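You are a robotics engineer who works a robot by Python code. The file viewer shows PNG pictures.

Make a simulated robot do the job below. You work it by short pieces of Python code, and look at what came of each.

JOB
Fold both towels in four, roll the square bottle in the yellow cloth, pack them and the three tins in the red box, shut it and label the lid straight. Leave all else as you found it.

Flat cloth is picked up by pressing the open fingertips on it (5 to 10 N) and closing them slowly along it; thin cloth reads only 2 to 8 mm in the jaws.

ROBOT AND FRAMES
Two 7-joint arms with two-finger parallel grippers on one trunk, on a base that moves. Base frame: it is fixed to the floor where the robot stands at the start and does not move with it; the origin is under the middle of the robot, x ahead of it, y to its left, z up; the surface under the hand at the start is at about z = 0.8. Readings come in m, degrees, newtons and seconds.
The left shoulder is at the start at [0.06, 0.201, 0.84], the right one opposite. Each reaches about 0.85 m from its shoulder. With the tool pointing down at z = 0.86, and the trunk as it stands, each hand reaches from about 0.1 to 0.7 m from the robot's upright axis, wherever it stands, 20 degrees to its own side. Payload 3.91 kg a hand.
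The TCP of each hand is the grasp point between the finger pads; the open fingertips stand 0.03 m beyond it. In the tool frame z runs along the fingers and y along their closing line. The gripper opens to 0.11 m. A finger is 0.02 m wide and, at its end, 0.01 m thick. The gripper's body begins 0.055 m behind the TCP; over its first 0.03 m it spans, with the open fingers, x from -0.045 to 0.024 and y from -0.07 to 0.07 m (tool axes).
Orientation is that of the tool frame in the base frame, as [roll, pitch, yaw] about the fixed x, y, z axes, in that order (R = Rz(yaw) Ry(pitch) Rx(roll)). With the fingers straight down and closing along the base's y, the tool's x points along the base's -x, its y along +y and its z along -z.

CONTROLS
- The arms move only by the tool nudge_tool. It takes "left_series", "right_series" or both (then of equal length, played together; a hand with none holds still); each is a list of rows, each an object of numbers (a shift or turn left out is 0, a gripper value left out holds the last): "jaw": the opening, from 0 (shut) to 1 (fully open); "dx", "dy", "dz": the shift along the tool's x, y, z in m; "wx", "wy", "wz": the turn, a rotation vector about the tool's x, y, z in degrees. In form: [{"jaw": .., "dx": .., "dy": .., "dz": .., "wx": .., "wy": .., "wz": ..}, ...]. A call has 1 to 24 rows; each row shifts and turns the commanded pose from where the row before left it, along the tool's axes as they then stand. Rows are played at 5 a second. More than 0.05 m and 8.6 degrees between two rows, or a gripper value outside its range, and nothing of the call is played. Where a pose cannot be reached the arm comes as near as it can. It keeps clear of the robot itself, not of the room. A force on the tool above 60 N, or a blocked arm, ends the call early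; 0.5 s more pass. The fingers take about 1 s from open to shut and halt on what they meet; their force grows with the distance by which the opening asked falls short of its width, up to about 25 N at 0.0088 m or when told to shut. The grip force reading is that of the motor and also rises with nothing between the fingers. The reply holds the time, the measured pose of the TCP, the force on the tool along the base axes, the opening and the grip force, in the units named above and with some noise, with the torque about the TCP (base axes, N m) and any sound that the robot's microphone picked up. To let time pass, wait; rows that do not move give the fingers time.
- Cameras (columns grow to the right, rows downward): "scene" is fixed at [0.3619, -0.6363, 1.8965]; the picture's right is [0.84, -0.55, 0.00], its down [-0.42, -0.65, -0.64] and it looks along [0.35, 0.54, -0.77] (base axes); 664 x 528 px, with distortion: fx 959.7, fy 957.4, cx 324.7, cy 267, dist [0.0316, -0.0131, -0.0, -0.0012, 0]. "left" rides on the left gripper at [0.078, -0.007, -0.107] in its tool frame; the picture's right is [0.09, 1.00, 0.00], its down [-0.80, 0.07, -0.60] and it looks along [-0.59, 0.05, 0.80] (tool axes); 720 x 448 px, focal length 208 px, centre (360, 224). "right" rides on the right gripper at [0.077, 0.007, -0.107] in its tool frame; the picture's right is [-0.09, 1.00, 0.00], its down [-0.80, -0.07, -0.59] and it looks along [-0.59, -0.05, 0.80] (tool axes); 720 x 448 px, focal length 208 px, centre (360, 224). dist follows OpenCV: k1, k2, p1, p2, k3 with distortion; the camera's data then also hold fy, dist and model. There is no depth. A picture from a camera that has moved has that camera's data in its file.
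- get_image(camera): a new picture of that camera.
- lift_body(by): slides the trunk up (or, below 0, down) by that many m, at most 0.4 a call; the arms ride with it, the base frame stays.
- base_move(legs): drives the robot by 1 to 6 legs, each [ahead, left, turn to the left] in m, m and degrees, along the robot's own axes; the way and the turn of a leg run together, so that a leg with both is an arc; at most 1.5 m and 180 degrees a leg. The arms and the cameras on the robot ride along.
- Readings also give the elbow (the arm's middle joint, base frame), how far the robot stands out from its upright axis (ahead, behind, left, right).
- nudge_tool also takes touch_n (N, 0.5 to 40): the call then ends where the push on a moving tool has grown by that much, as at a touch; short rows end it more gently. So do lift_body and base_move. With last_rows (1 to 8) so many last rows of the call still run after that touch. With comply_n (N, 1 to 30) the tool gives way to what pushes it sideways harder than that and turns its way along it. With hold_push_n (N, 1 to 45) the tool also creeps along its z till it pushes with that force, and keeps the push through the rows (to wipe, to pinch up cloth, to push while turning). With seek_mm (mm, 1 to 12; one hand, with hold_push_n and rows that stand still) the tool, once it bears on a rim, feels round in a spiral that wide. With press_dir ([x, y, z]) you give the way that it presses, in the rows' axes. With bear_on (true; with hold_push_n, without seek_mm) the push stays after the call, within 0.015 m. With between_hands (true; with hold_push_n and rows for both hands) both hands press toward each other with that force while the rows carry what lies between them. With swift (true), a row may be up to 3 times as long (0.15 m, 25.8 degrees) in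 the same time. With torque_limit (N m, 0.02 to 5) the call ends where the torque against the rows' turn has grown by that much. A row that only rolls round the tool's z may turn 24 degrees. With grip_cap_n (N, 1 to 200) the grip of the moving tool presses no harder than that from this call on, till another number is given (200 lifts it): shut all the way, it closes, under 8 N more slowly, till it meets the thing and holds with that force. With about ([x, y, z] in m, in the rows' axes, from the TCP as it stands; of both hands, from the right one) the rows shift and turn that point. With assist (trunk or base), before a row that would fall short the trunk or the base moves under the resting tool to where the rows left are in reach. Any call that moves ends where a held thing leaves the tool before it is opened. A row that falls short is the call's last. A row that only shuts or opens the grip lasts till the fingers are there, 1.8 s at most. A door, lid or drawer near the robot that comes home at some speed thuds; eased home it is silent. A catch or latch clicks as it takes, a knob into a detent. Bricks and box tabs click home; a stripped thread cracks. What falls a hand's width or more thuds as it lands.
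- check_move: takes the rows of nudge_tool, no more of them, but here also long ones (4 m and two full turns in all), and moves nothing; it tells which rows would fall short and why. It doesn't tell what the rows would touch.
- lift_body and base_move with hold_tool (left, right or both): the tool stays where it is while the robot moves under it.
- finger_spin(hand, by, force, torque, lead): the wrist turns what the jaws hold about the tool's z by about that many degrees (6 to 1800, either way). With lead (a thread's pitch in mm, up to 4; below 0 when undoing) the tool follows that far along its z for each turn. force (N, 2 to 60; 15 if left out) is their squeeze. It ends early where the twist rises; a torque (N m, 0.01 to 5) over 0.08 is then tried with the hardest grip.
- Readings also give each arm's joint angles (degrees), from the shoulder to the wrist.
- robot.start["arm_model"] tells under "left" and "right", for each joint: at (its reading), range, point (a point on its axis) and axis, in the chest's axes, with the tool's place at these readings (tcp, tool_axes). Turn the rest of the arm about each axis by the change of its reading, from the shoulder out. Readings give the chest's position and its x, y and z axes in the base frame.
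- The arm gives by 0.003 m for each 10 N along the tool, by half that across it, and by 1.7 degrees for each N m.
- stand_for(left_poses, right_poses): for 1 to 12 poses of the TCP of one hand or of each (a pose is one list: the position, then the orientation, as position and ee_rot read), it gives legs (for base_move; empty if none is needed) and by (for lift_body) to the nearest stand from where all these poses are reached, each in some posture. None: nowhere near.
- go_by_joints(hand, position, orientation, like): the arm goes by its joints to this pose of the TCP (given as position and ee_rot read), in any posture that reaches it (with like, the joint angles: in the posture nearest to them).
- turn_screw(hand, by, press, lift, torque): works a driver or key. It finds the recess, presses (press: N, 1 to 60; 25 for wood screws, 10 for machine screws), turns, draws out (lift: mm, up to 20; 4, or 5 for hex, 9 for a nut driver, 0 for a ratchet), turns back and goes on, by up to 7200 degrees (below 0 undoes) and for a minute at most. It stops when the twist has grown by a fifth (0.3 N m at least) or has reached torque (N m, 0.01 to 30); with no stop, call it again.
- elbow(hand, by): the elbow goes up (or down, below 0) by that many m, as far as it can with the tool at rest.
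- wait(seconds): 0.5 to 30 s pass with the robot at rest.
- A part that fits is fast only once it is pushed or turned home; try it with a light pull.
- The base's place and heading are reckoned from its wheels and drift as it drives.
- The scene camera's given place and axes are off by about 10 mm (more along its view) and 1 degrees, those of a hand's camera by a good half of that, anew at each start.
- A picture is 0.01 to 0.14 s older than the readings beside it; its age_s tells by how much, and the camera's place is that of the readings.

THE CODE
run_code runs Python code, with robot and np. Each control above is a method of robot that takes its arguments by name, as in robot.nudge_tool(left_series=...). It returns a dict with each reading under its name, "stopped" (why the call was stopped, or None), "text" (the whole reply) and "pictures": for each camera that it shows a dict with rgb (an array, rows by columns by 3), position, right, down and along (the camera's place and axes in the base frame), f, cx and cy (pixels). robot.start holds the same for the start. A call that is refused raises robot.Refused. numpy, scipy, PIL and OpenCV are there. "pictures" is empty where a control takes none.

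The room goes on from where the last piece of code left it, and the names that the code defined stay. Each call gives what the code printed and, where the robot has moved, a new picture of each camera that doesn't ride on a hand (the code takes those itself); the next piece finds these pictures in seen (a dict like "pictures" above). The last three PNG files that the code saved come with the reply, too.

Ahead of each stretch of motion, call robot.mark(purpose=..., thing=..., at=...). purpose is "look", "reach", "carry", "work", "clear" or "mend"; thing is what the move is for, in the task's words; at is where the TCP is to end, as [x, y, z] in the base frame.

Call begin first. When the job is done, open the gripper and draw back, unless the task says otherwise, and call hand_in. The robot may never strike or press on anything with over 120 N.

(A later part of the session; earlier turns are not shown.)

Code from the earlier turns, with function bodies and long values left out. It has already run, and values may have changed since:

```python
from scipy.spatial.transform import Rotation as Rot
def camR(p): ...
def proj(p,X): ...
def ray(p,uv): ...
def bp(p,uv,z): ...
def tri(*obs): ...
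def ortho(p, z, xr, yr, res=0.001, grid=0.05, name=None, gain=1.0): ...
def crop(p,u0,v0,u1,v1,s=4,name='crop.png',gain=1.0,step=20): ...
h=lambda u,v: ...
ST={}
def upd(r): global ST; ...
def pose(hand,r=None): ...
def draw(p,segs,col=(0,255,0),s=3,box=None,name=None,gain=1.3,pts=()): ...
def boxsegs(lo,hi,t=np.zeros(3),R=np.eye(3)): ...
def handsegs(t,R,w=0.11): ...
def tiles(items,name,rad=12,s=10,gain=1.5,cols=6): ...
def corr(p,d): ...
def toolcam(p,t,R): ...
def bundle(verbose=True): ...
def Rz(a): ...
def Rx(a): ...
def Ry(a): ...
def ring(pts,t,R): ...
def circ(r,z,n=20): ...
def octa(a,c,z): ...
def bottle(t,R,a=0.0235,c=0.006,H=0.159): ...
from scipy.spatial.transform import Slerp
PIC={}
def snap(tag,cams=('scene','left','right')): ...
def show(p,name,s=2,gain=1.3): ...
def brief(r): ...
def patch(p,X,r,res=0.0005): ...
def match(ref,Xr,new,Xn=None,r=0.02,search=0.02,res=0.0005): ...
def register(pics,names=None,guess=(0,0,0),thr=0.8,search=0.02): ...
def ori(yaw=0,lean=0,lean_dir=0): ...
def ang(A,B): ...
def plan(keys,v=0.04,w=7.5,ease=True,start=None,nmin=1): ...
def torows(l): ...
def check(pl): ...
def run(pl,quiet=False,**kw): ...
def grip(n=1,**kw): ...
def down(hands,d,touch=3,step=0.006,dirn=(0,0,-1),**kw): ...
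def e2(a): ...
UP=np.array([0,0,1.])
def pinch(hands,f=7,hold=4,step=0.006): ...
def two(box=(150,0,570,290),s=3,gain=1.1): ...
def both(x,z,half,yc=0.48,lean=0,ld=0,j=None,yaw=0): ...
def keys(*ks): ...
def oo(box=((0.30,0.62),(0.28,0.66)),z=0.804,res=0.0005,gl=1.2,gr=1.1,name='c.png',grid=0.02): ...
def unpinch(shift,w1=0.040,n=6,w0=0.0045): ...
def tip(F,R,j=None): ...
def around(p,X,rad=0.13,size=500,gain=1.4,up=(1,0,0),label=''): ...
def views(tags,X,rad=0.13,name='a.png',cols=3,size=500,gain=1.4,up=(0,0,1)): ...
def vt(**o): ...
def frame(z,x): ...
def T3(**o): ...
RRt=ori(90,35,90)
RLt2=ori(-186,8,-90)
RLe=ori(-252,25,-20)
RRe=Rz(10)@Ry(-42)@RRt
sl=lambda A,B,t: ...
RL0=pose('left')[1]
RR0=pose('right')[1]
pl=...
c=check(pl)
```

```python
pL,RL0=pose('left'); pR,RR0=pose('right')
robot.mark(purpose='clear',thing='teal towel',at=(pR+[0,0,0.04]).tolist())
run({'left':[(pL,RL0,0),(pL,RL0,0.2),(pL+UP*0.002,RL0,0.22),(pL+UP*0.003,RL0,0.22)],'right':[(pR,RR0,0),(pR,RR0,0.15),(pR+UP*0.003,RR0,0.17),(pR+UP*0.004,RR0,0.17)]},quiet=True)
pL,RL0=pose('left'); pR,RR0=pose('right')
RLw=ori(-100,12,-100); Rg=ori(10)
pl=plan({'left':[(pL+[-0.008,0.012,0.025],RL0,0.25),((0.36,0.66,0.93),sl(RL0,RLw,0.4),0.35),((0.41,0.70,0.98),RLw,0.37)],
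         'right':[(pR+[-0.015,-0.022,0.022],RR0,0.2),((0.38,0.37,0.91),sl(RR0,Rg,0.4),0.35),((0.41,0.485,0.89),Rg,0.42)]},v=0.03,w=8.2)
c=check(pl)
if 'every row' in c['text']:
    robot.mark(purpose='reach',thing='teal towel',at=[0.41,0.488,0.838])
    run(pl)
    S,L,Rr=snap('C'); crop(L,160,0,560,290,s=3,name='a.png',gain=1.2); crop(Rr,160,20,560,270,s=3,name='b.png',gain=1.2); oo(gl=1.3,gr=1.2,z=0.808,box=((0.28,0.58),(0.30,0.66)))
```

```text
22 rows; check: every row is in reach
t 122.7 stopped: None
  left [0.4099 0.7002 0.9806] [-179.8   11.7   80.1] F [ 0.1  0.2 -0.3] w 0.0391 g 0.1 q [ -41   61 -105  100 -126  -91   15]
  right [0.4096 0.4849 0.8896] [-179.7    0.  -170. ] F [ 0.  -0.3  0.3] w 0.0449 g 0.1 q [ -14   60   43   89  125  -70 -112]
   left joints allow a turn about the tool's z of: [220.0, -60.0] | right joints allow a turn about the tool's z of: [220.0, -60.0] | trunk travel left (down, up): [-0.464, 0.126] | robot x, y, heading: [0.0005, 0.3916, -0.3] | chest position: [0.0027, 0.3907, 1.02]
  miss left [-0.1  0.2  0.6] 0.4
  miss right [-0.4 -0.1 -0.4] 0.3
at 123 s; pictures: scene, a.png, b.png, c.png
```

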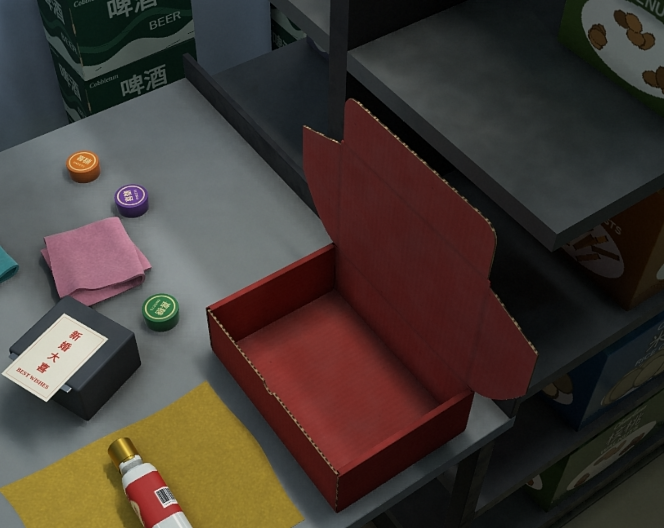

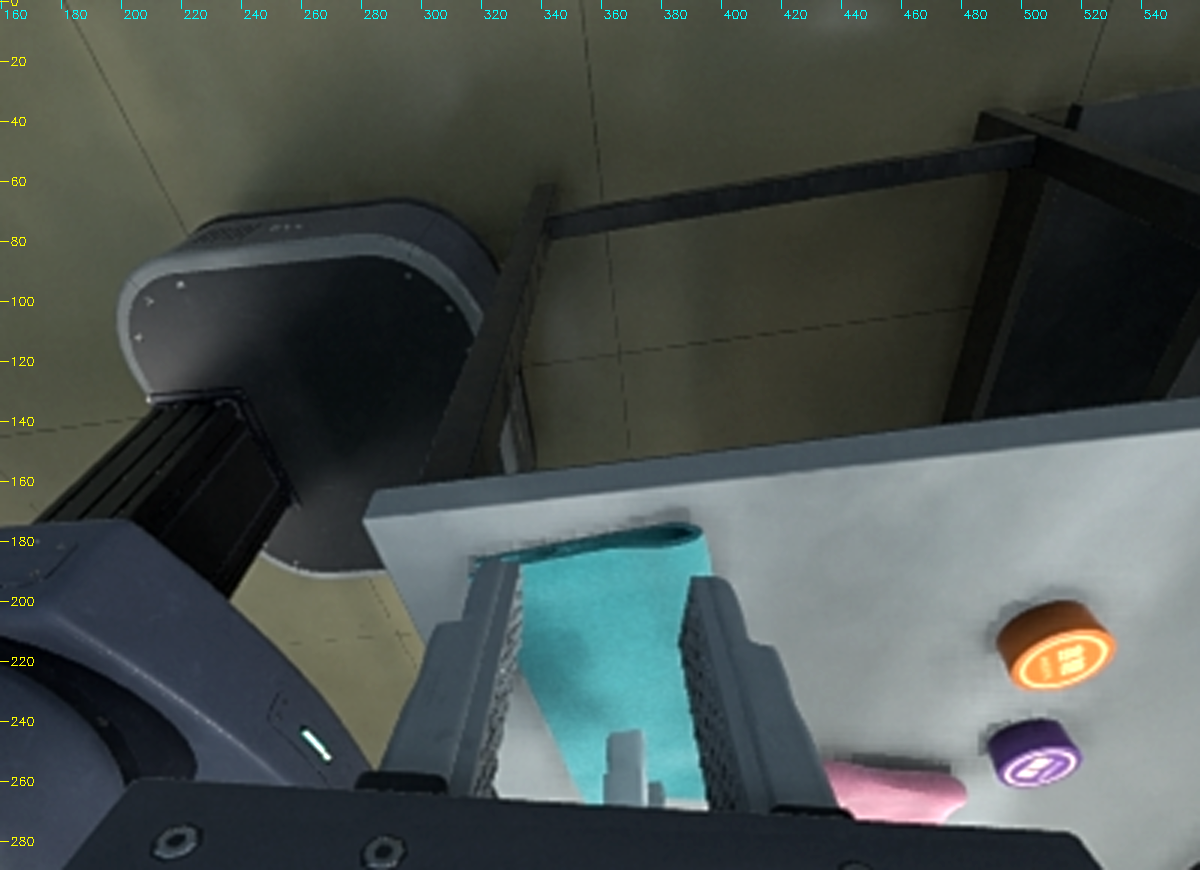

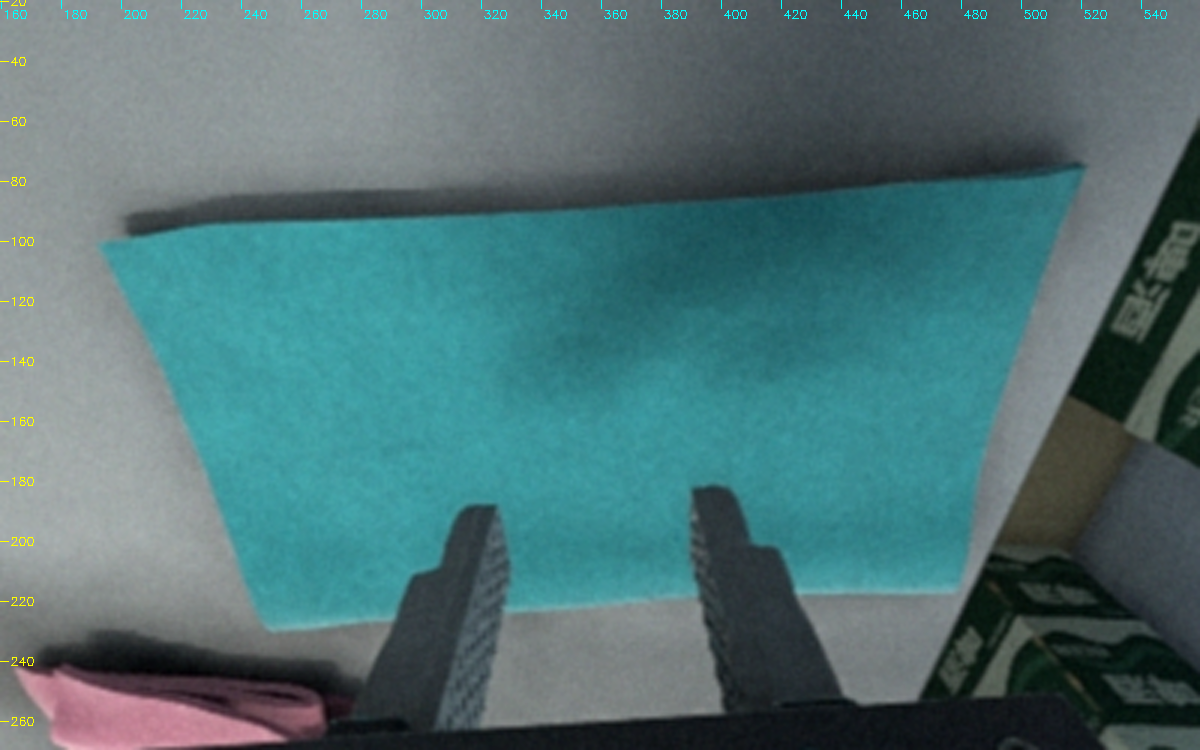

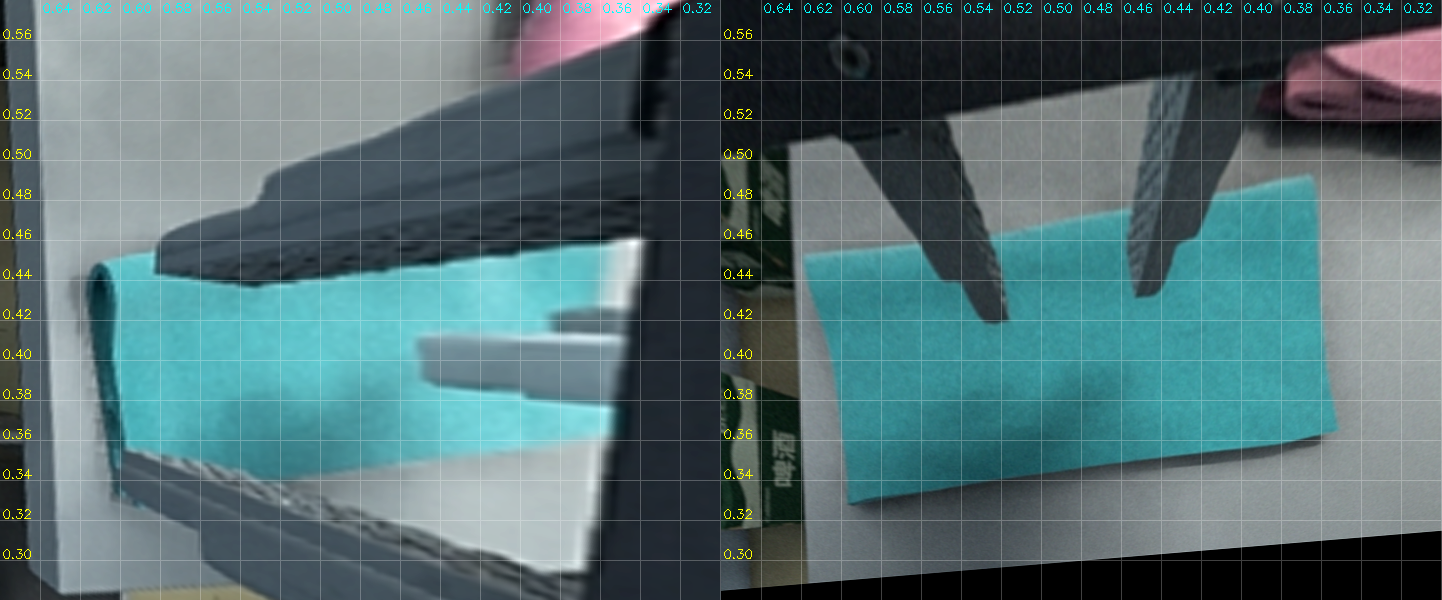

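```python
g=np.array([0.409,0.4835,0.8385]); Rg=ori(8.7)
u=e2(98.7)
def laykeys(F0,u,yaw,ld,zs=0.0,leanmax=55):
    F0=np.array([F0[0],F0[1],zs])
    return [tip(F0+UP*0.918,ori(yaw,0.15*leanmax,ld)),tip(F0+u*0.03+UP*0.885,ori(yaw,0.4*leanmax,ld)),tip(F0+u*0.08+UP*0.843,ori(yaw,0.76*leanmax,ld)),tip(F0+u*0.122+UP*0.818,ori(yaw,leanmax,ld))]
lk=laykeys(g+u*0.075,-u,8.7,98.7)
check(plan({'right':[(g,Rg),(g+UP*0.06,Rg),(g+u*0.04+UP*0.125,Rg)]+lk},v=0.025,w=6))
robot.mark(purpose='reach',thing='teal towel',at=g.tolist())
run(plan({'right':[(g+UP*0.02,Rg,0.42),(g,Rg,0.42)]},v=0.018))
pinch(['right'],f=8)
S,L,Rr=snap('D'); crop(Rr,180,40,540,270,s=3,name='a.png',gain=1.3)
if ST['right_grip_width']>0.008:
    robot.mark(purpose='work',thing='teal towel',at=(g+u*0.06+UP*0.125).tolist())
    run(plan({'right':[(g+UP*0.06,Rg),(g+u*0.025+UP*0.115,Rg),(g+u*0.065+UP*0.125,Rg)]},v=0.022))
    S,L,Rr=snap('E'); crop(Rr,260,60,460,270,s=4,name='b.png',gain=1.3); crop(L,260,150,500,290,s=4,name='c.png',gain=1.3)
```

```text
18 rows; check: every row is in reach
t 123.8 stopped: None
  left [0.4099 0.7    0.9806] [-179.9   11.7   79.9] F [ 0.1  0.3 -0.5] w 0.0391 g 0.0 q [ -41   61 -105  100 -127  -91   15]
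  right [0.4092 0.4836 0.8388] [-180.     0.2 -171. ] F [-0.3 -0.5  1.4] w 0.0449 g 0.1 q [ -13   65   39   91  120  -64 -109]
   right joints allow a turn about the tool's z of: [300.0, -70.0] | trunk travel left (down, up): [-0.464, 0.126] | robot x, y, heading: [0.0005, 0.3916, -0.3] | chest position: [0.0027, 0.3907, 1.02]
  miss right [0.2 0.1 0.3] 0.4
t 128.6 stopped: None
  left [0.4097 0.7001 0.9807] [-179.9   11.7   79.9] F [ 0.2  0.2 -0.4] w 0.0391 g 0.1 q [ -41   61 -105  100 -126  -91   15]
  right [0.4096 0.4838 0.8376] [ 179.3    0.1 -171.2] F [-0.2  0.9  8.8] w 0.0104 g 22.9 q [ -13   65   40   91  120  -64 -109]
   right joints allow a turn about the tool's z of: [300.0, -70.0] | trunk travel left (down, up): [-0.464, 0.126] | robot x, y, heading: [0.0005, 0.3916, -0.3] | chest position: [0.0023, 0.3907, 1.02]
t 131.0 stopped: None
  left [0.4099 0.7002 0.9806] [-179.9   11.7   79.9] F [ 0.1  0.4 -0.4] w 0.0391 g 0.1 q [ -41   61 -105  100 -127  -91   15]
  right [0.3985 0.5491 0.9598] [-179.6   -0.3 -171.2] F [-0.4 -0.2  0. ] w 0.0086 g 18.6 q [ -24   62   46   75  129  -82 -111]
   right joints allow a turn about the tool's z of: [50.0, -70.0] | trunk travel left (down, up): [-0.464, 0.126] | robot x, y, heading: [0.0005, 0.3916, -0.3] | chest position: [0.0026, 0.3908, 1.02]
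  miss right [-0.7  1.3 -3.7] 0.5
at 131 s; pictures: scene, a.png, b.png, c.png
```

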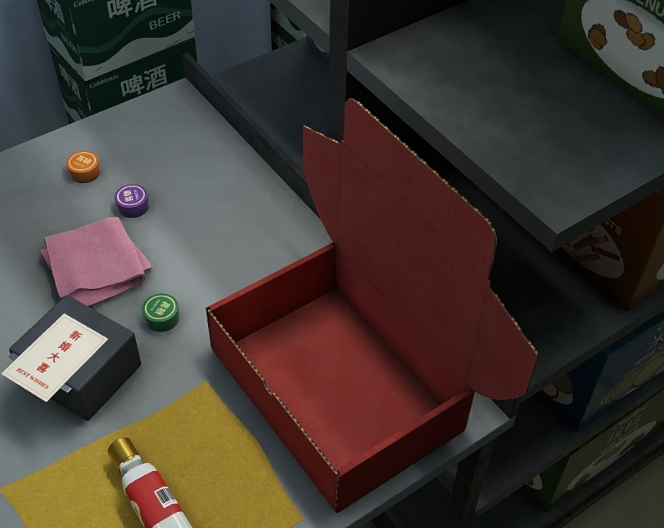

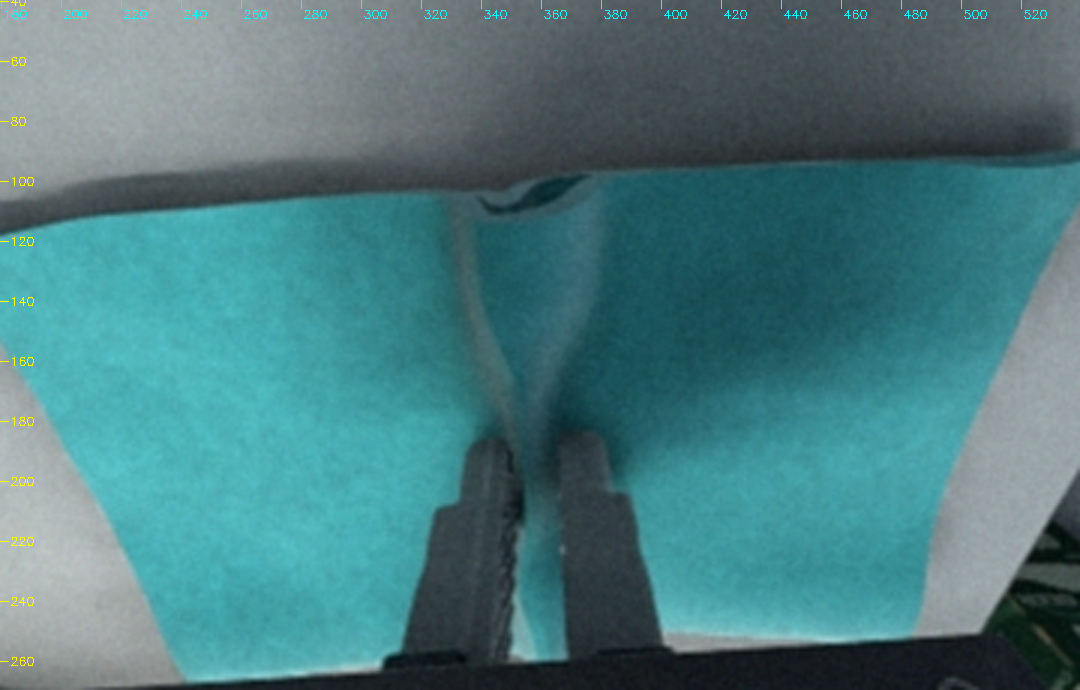

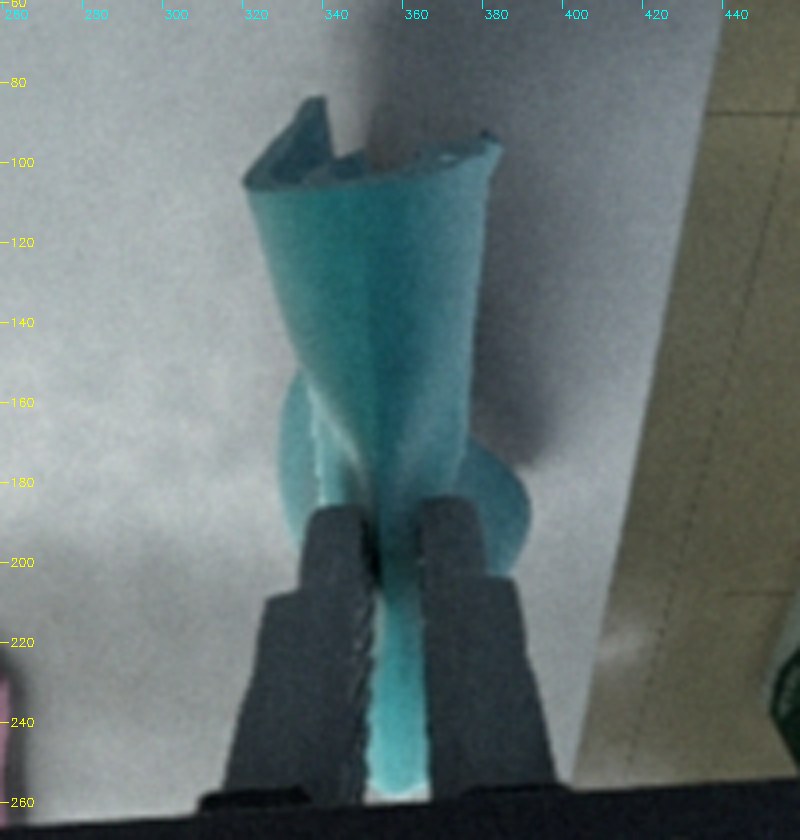

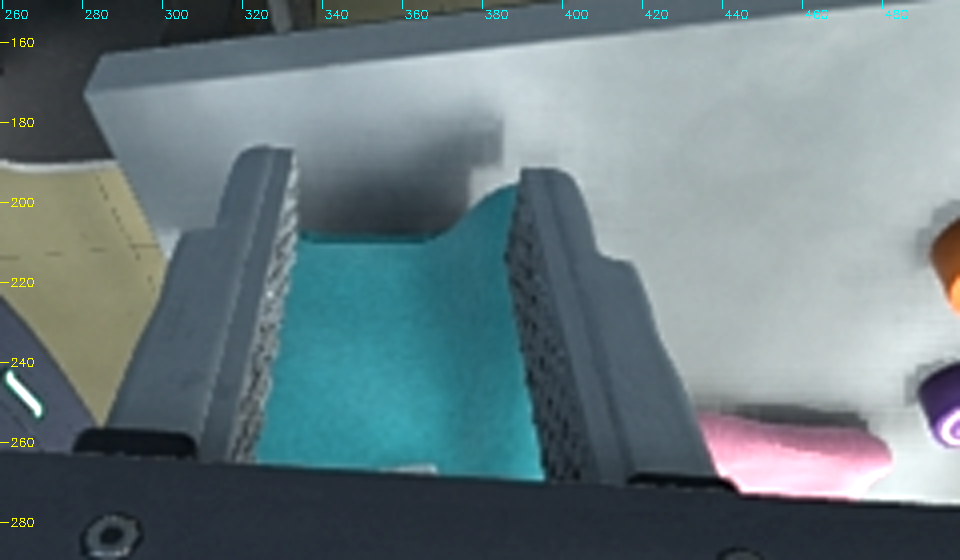

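```python
lk=laykeys(g+u*0.068,-u,8.7,98.7)
pl=plan({'right':lk},v=0.018,w=6)
c=check(pl)
if 'every row' in c['text']:
    robot.mark(purpose='work',thing='teal towel',at=pl['right'][-1][0].tolist())
    run(pl)
    S,L,Rr=snap('F'); crop(Rr,260,40,480,270,s=4,name='a.png',gain=1.3); crop(L,260,150,500,290,s=4,name='b.png',gain=1.3)
views(['vL','uR','BR','AL','CR','qS','yL','oL','AR'],(0.585,0.33,0.81),0.11,name='c.png',gain=1.05)
```

```text
13 rows; check: every row is in reach
t 135.2 stopped: None
  left [0.4098 0.6993 0.9809] [-179.9   11.7   79.9] F [0.  0.2 0.2] w 0.0391 g 0.1 q [ -41   61 -105  100 -126  -91   15]
  right [0.4212 0.4046 0.8355] [ 124.7    0.3 -171.5] F [-0.4  0.5  0.9] w 0.0079 g 17.1 q [  41   79   64  106  131  -40 -150]
   right joints allow a turn about the tool's z of: [340.0, -30.0] | trunk travel left (down, up): [-0.464, 0.126] | robot x, y, heading: [0.0005, 0.3916, -0.3] | chest position: [0.0026, 0.3898, 1.0201]
  miss right [ 0.3 -1.2  0.3] 0.5
at 135 s; pictures: scene, a.png, b.png, c.png
```

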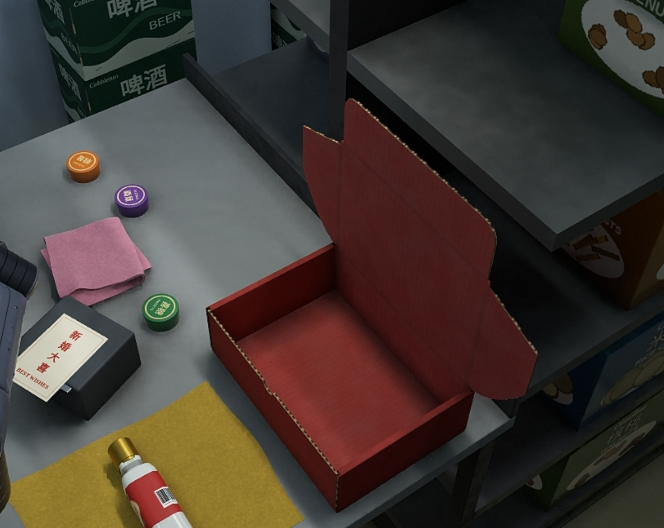

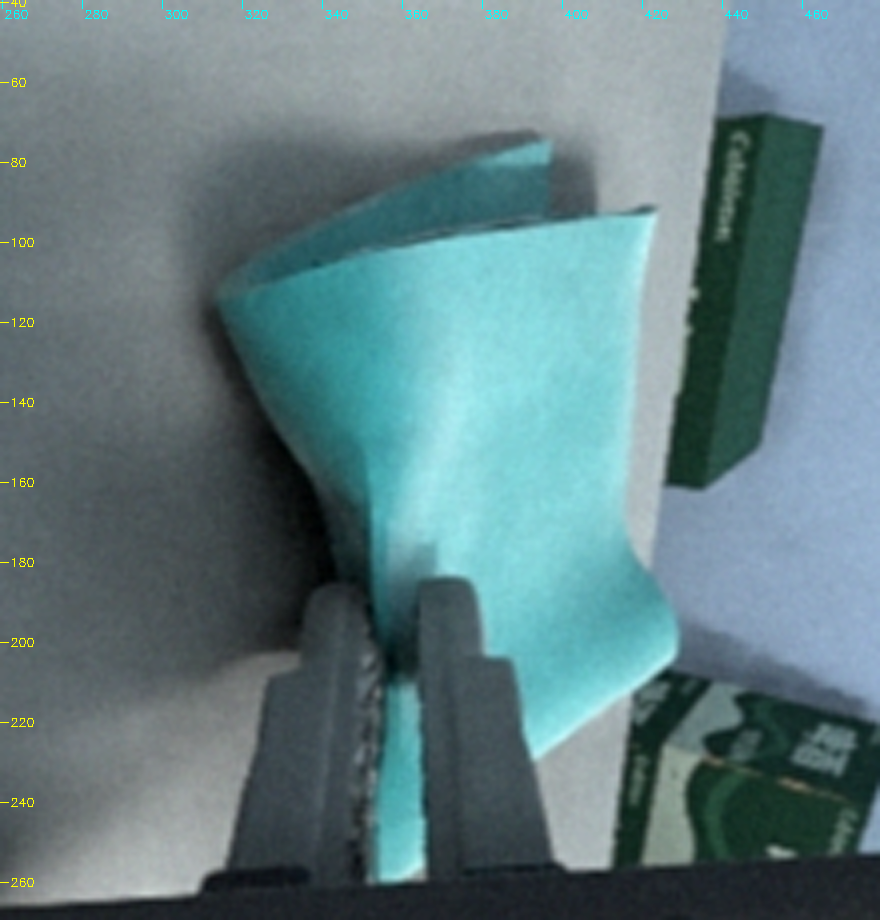

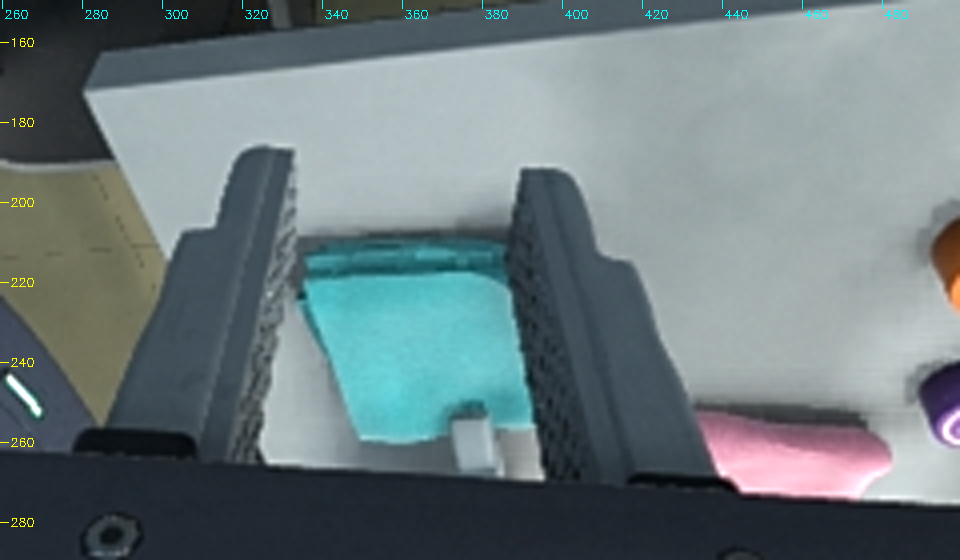

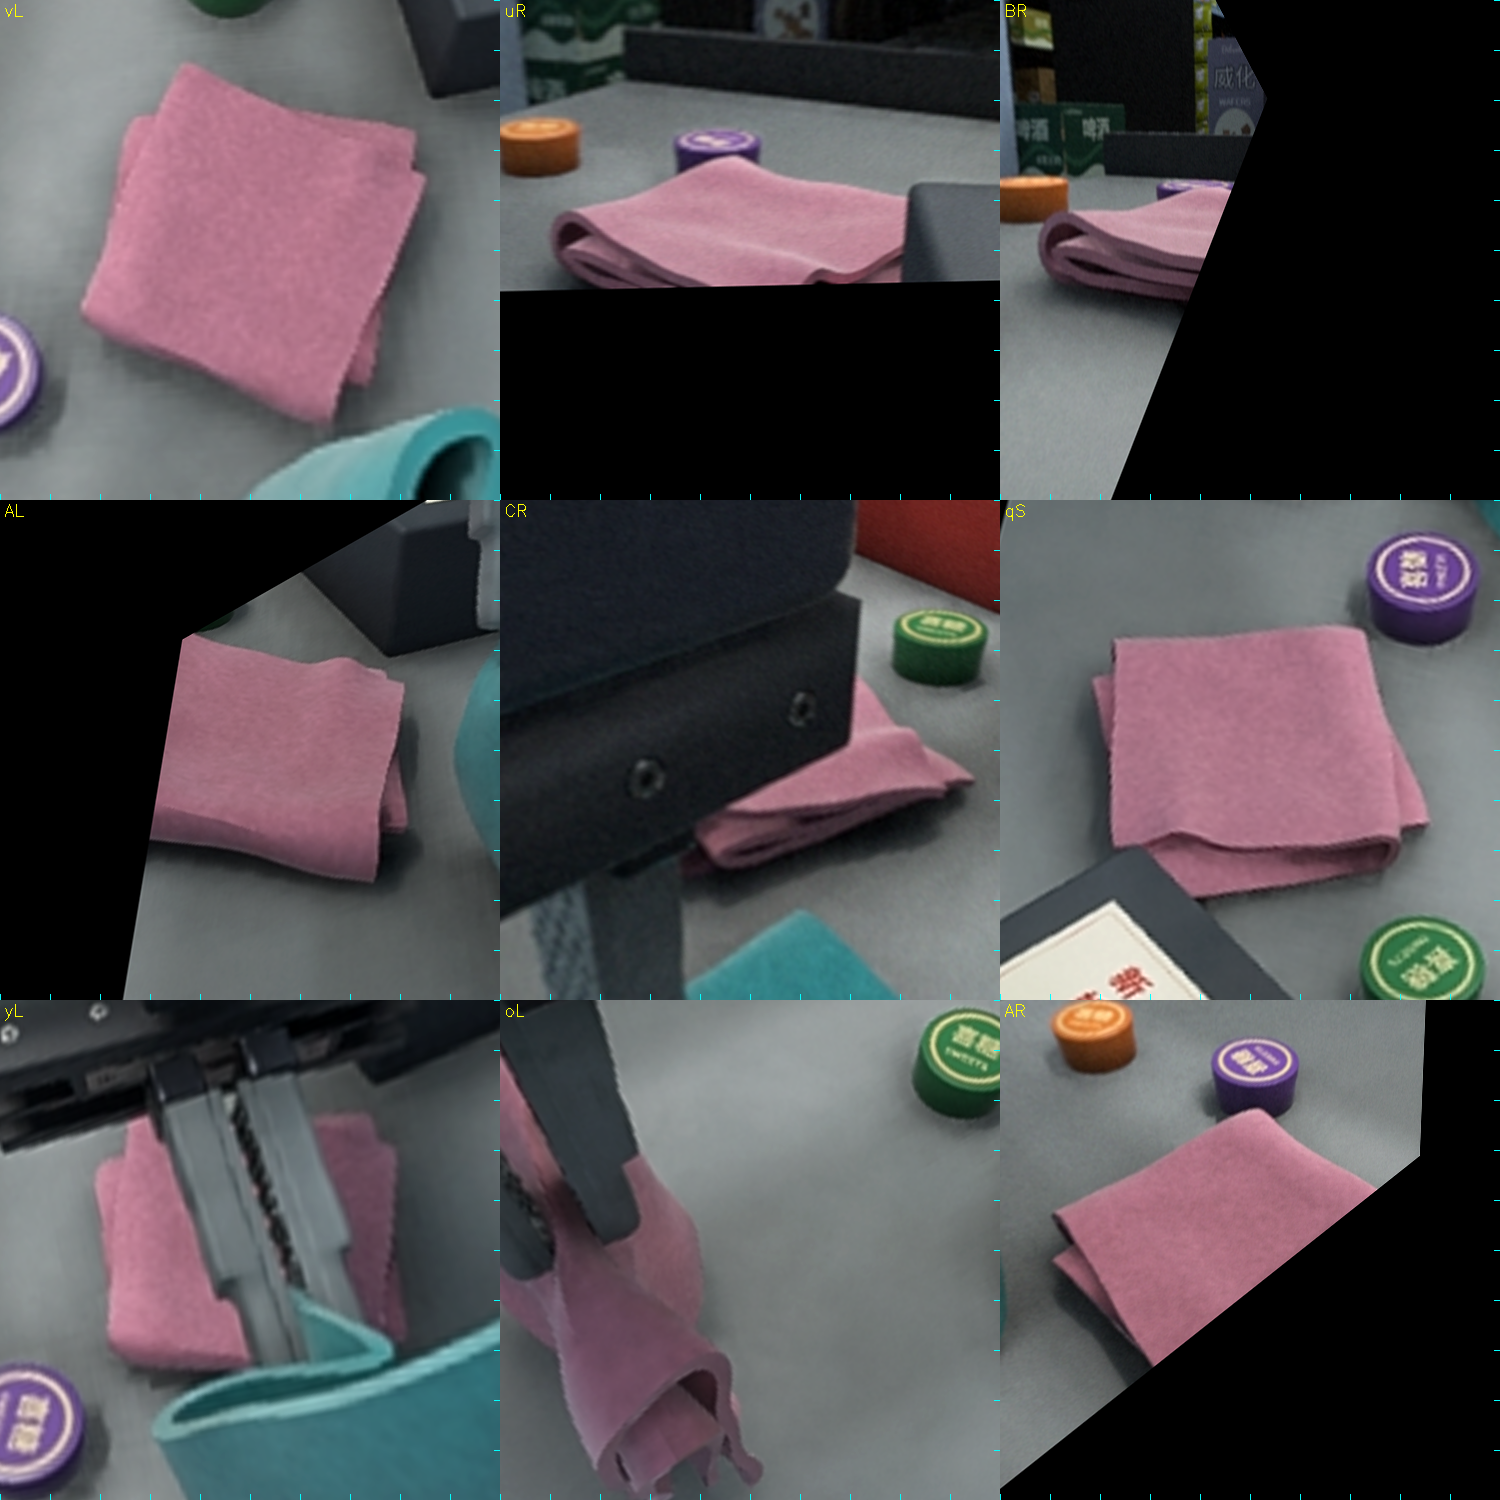

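```python
robot.mark(purpose='clear',thing='teal towel',at=[0.40,0.33,0.98])
p,R=pose('right')
run({'right':[(p,R,0),(p+UP*0.002,R,0.2),(p-u*0.001+UP*0.005,R,0.21),(p-u*0.002+UP*0.005,R,0.21)]},quiet=True)
p,R=pose('right')
pl=plan({'right':[(p-u*0.028+UP*0.007,R,0.21),((0.415,0.35,0.90),ori(15,42,98),0.25),((0.40,0.345,0.98),ori(30,25,98),0.28)]},v=0.028)
check(pl); run(pl); print(ST['left_elbow'],ST['right_elbow'])
S,L,Rr=snap('G'); crop(Rr,260,40,500,270,s=4,name='a.png',gain=1.2); crop(L,260,150,500,290,s=4,name='b.png',gain=1.3)
oo(gl=1.3,gr=1.2,z=0.812,box=((0.30,0.54),(0.36,0.62)),res=0.0004)
print('legs',bp(PIC['CL'],(342,62),0),bp(PIC['CL'],(490,38),0))
```

```text
8 rows; check: every row is in reach
t 139.1 stopped: None
  left [0.4098 0.6994 0.9809] [-179.9   11.7   79.9] F [ 0.4  0.  -0.2] w 0.0391 g 0.1 q [ -41   61 -105  100 -127  -91   15]
  right [0.3999 0.3461 0.9809] [ 157.     9.1 -151.7] F [-0.3 -0.1  0.3] w 0.0299 g 0.1 q [  33   48   77  107  134  -67 -150]
   right joints allow a turn about the tool's z of: [340.0, -40.0] | trunk travel left (down, up): [-0.464, 0.126] | robot x, y, heading: [0.0005, 0.3916, -0.3] | chest position: [0.0025, 0.3899, 1.0195]
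  miss right [-0.1  1.1  0.9] 0.4
[0.284, 0.463, 1.239] [0.271, -0.018, 1.184]
legs [0.3088 0.6134 0.    ] [0.8821 0.6366 0.    ]
at 139 s; pictures: scene, a.png, b.png, c.png
```

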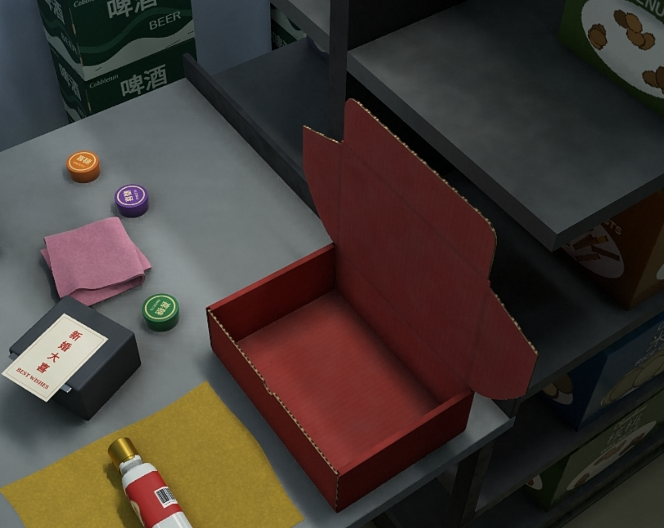

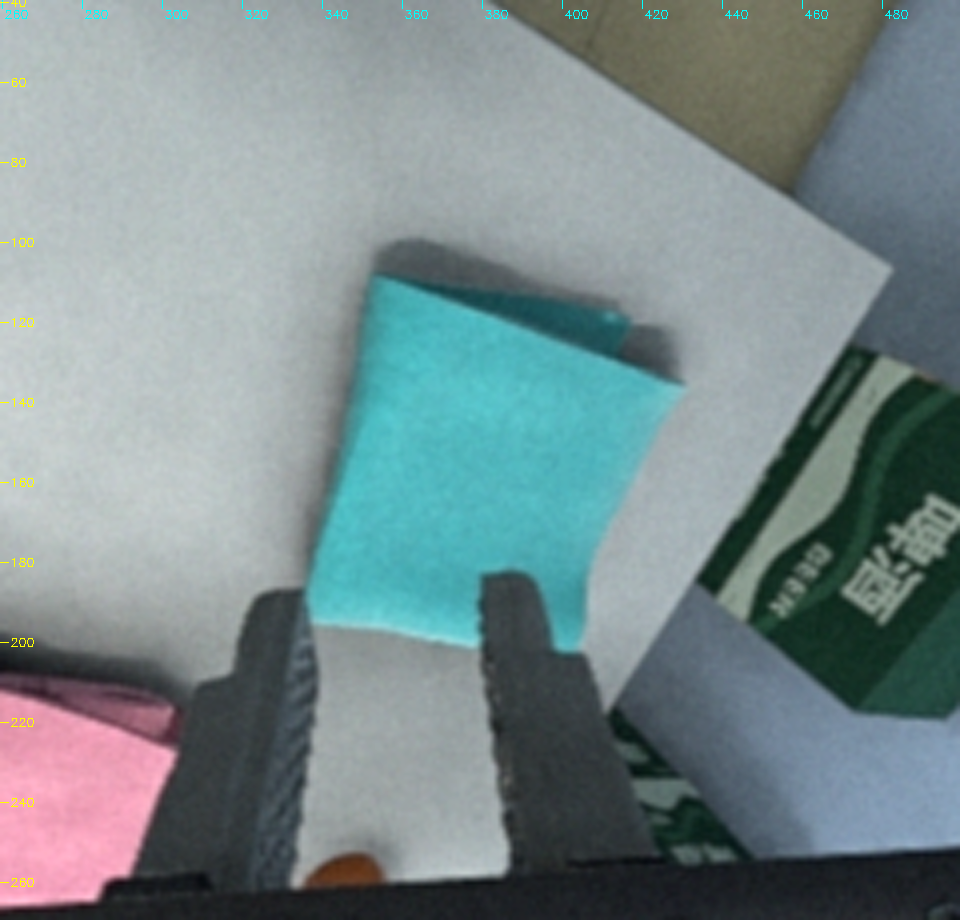

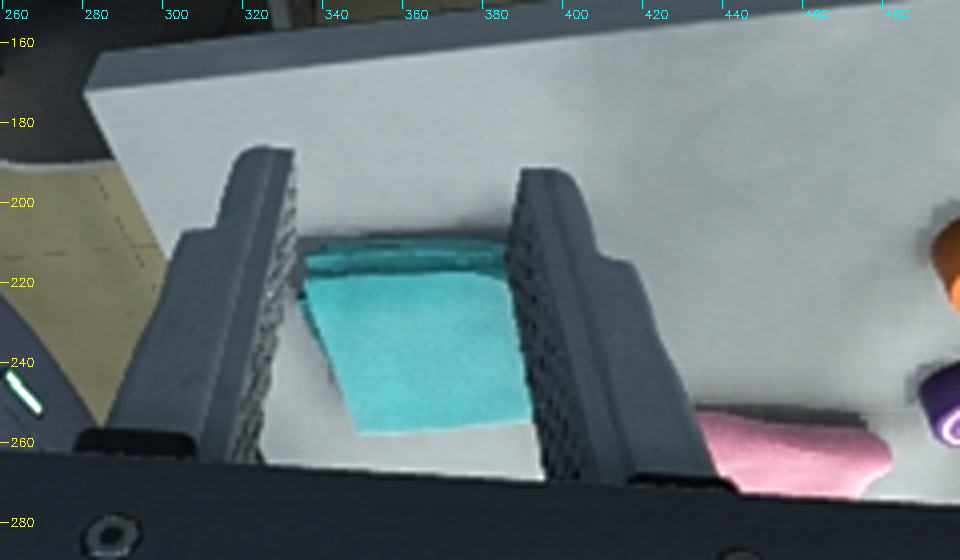

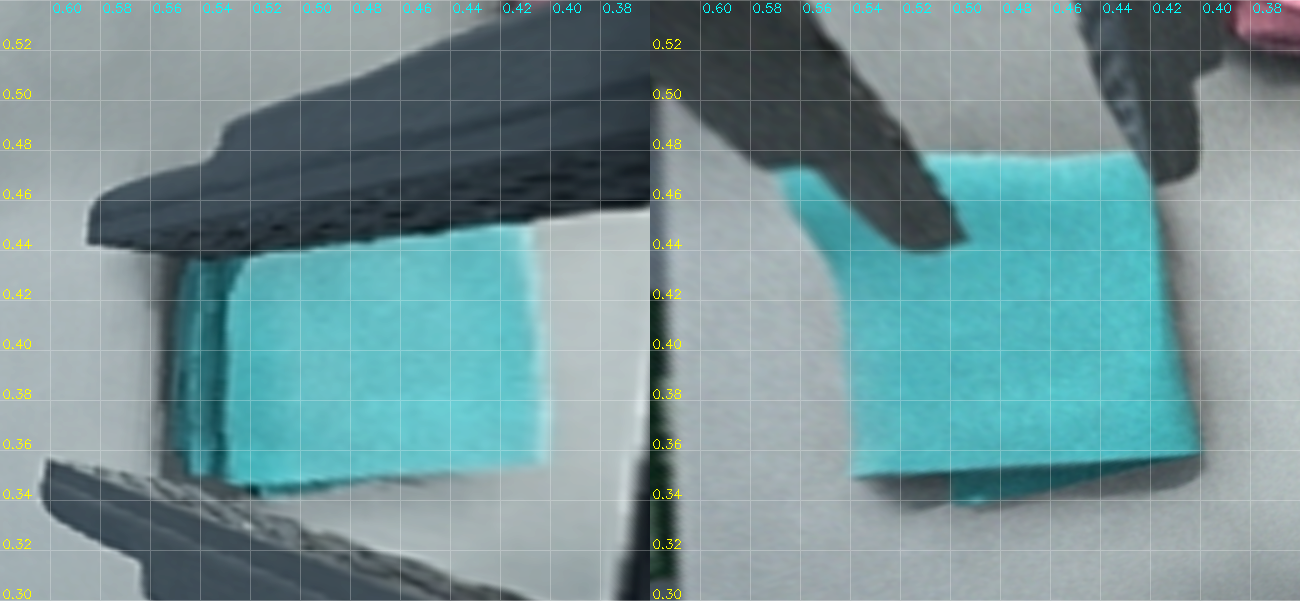

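```python
views(['FR','GR','GL'],(0.355,0.52,0.808),0.05,name='a.png',gain=1.7,cols=3)
views(['ER','DR','CR'],(0.36,0.52,0.85),0.11,name='b.png',gain=2.0,cols=3,up=(1,0,0))
```

```text
at 139 s; pictures: a.png, b.png
```

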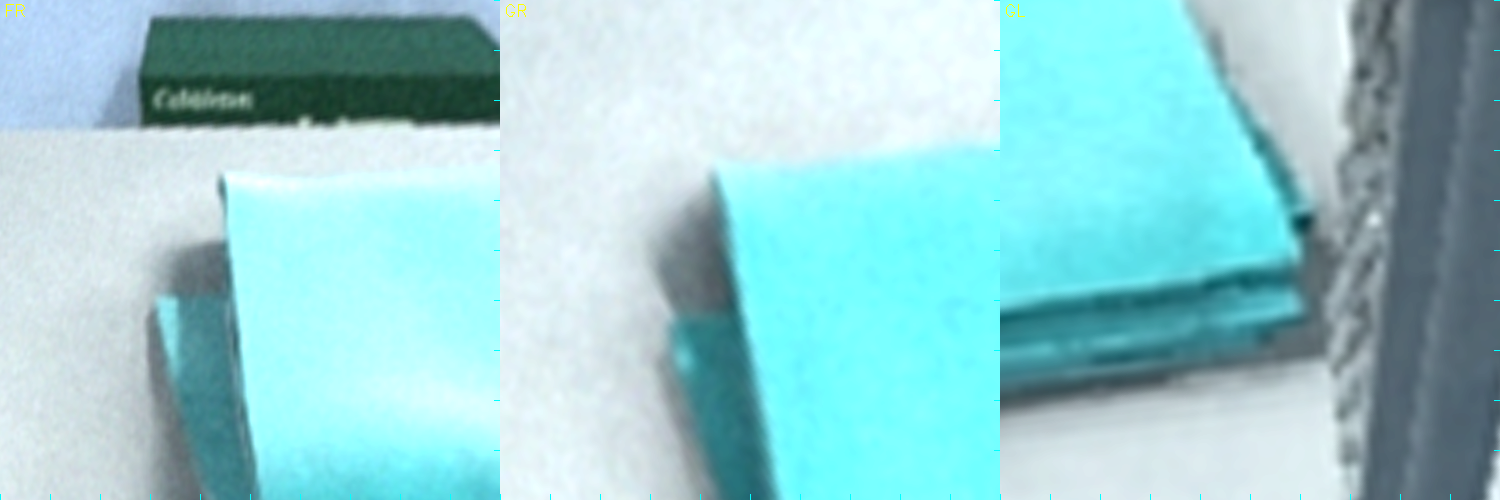

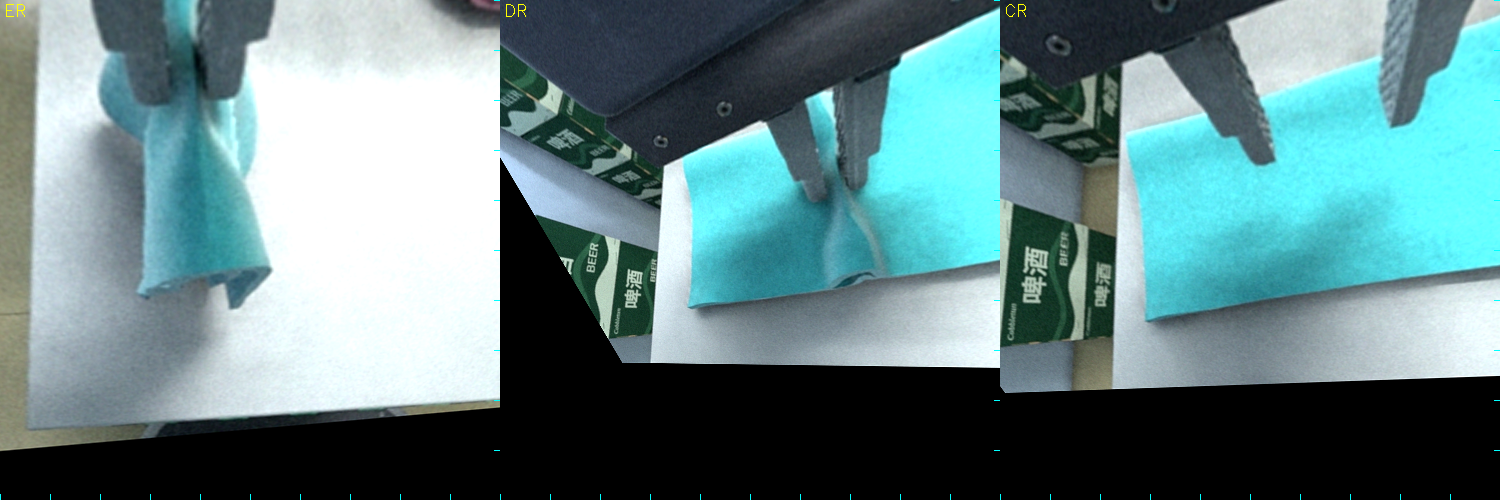

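```python
g=np.array([0.425,0.478,0.850]); Rg=ori(5)
check(plan({'right':[(g+[0,-0.03,0.06],ori(10,6,98),0.45),(g,Rg,0.45),(g+[-0.113,0,-0.005],Rg)]},v=0.028))
robot.mark(purpose='mend',thing='teal towel',at=g.tolist())
run(plan({'right':[(g+[0,-0.025,0.055],ori(10,6,98),0.45),(g,Rg,0.45)]},v=0.028))
down(['right'],0.010,touch=2.5,step=0.003)
S,L,Rr=snap('H'); crop(Rr,220,40,520,270,s=4,name='a.png',gain=1.3)
```

```text
12 rows; check: every row is in reach
t 141.7 stopped: None
  left [0.4098 0.7001 0.9806] [-179.9   11.7   79.9] F [0.4 0.5 0.3] w 0.0391 g 0.0 q [ -41   61 -105  100 -127  -91   15]
  right [0.4255 0.4773 0.8491] [ 179.7   -0.3 -175. ] F [-0.3  0.2  1.1] w 0.0485 g 0.0 q [  -9   66   45   89  118  -70 -107]
   right joints allow a turn about the tool's z of: [300.0, -70.0] | trunk travel left (down, up): [-0.464, 0.126] | robot x, y, heading: [0.0005, 0.3916, -0.3] | chest position: [0.0027, 0.3906, 1.0195]
  miss right [ 0.5 -0.7 -0.9] 0.4
t 143.0 stopped: stopped in row 4 (right hand): the force on the tool changed by as much as was asked; the commanded pose now lies on the row's line, as far along as the tool got
  left [0.4098 0.7001 0.9806] [-179.9   11.7   79.9] F [0.6 0.4 0.4] w 0.0391 g 0.1 q [ -41   61 -105  100 -127  -91   15]
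  right [0.4258 0.477  0.8463] [ 179.7   -0.3 -175. ] F [-0.5  0.8  2.7] w 0.0484 g 0.1 q [  -9   67   45   89  118  -69 -107]
   right joints allow a turn about the tool's z of: [300.0, -70.0] | trunk travel left (down, up): [-0.464, 0.126] | robot x, y, heading: [0.0005, 0.3916, -0.3] | chest position: [0.0026, 0.3907, 1.0195] | stopped in row 4 (right hand): the force on the tool changed by as much as was asked; the commanded pose now lies on the row's line, as far along as the tool got
  miss right [ 0.3 -0.3  7.2] 0.0
at 143 s; pictures: scene, a.png
```

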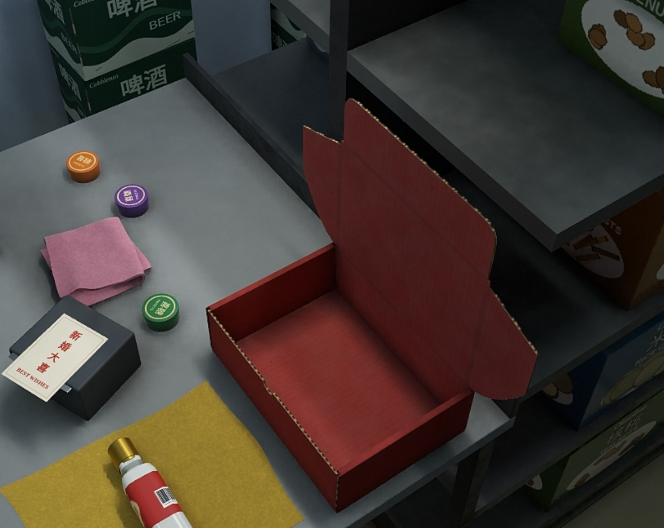

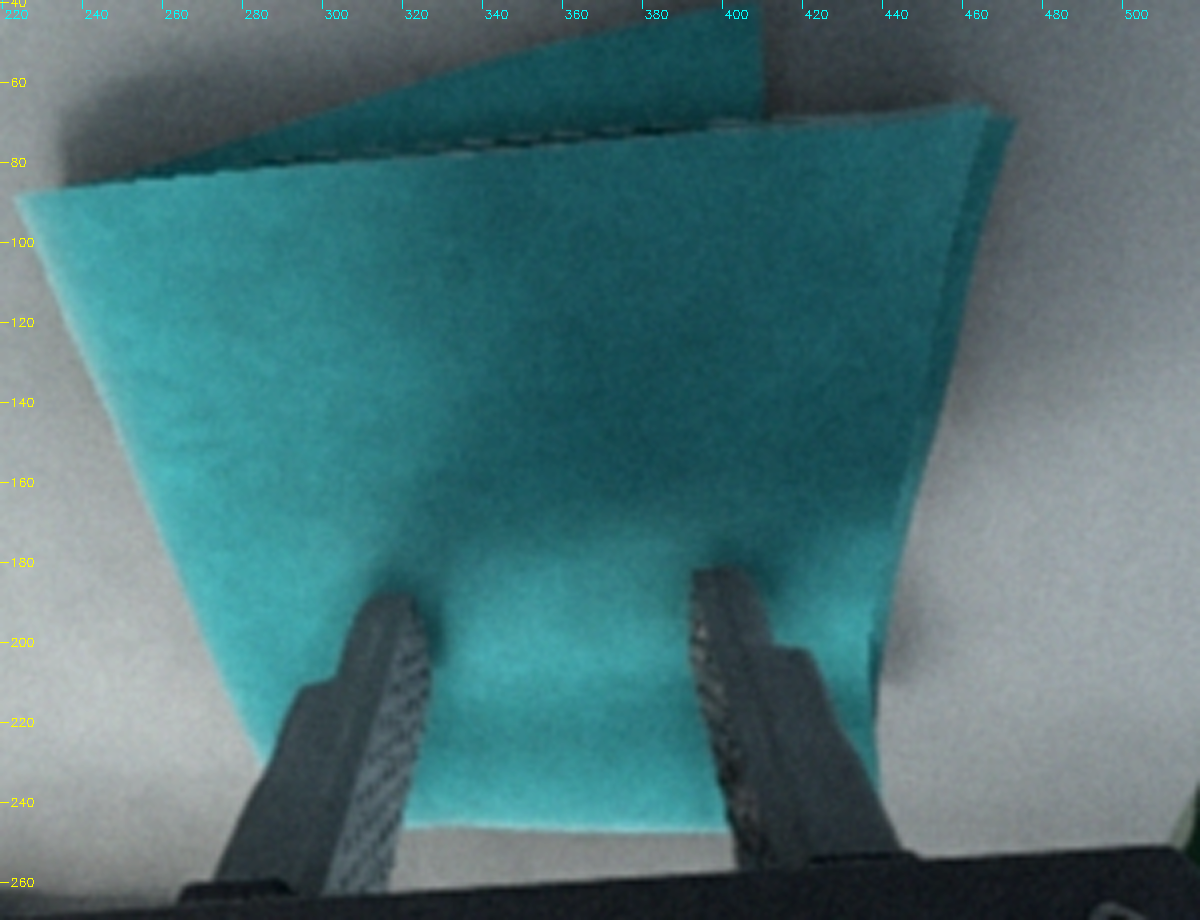

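```python
p,R=pose('right')
robot.mark(purpose='mend',thing='teal towel',at=(p+[-0.112,0,0]).tolist())
run(plan({'right':[(p+[-0.112,0,0],R)]},v=0.016),hold_push_n=3)
S,L,Rr=snap('I'); crop(Rr,200,0,520,270,s=3,name='a.png',gain=1.4); crop(L,240,150,420,290,s=6,name='b.png',gain=1.5)
```

```text
t 145.0 stopped: None
  left [0.4099 0.7    0.9806] [-179.9   11.7   79.9] F [0.6 0.7 0.3] w 0.0391 g 0.1 q [ -41   61 -105  100 -127  -91   15]
  right [0.3138 0.4775 0.8468] [ 179.7   -0.2 -175. ] F [0.7 0.2 2.4] w 0.0484 g 0.1 q [-14  62  46 108 116 -63 -87]
   right joints allow a turn about the tool's z of: [220.0, -90.0] | trunk travel left (down, up): [-0.464, 0.126] | robot x, y, heading: [0.0005, 0.3916, -0.3] | chest position: [0.0025, 0.3906, 1.0195]
  miss right [0.  0.5 0.5] 0.1
at 145 s; pictures: scene, a.png, b.png
```

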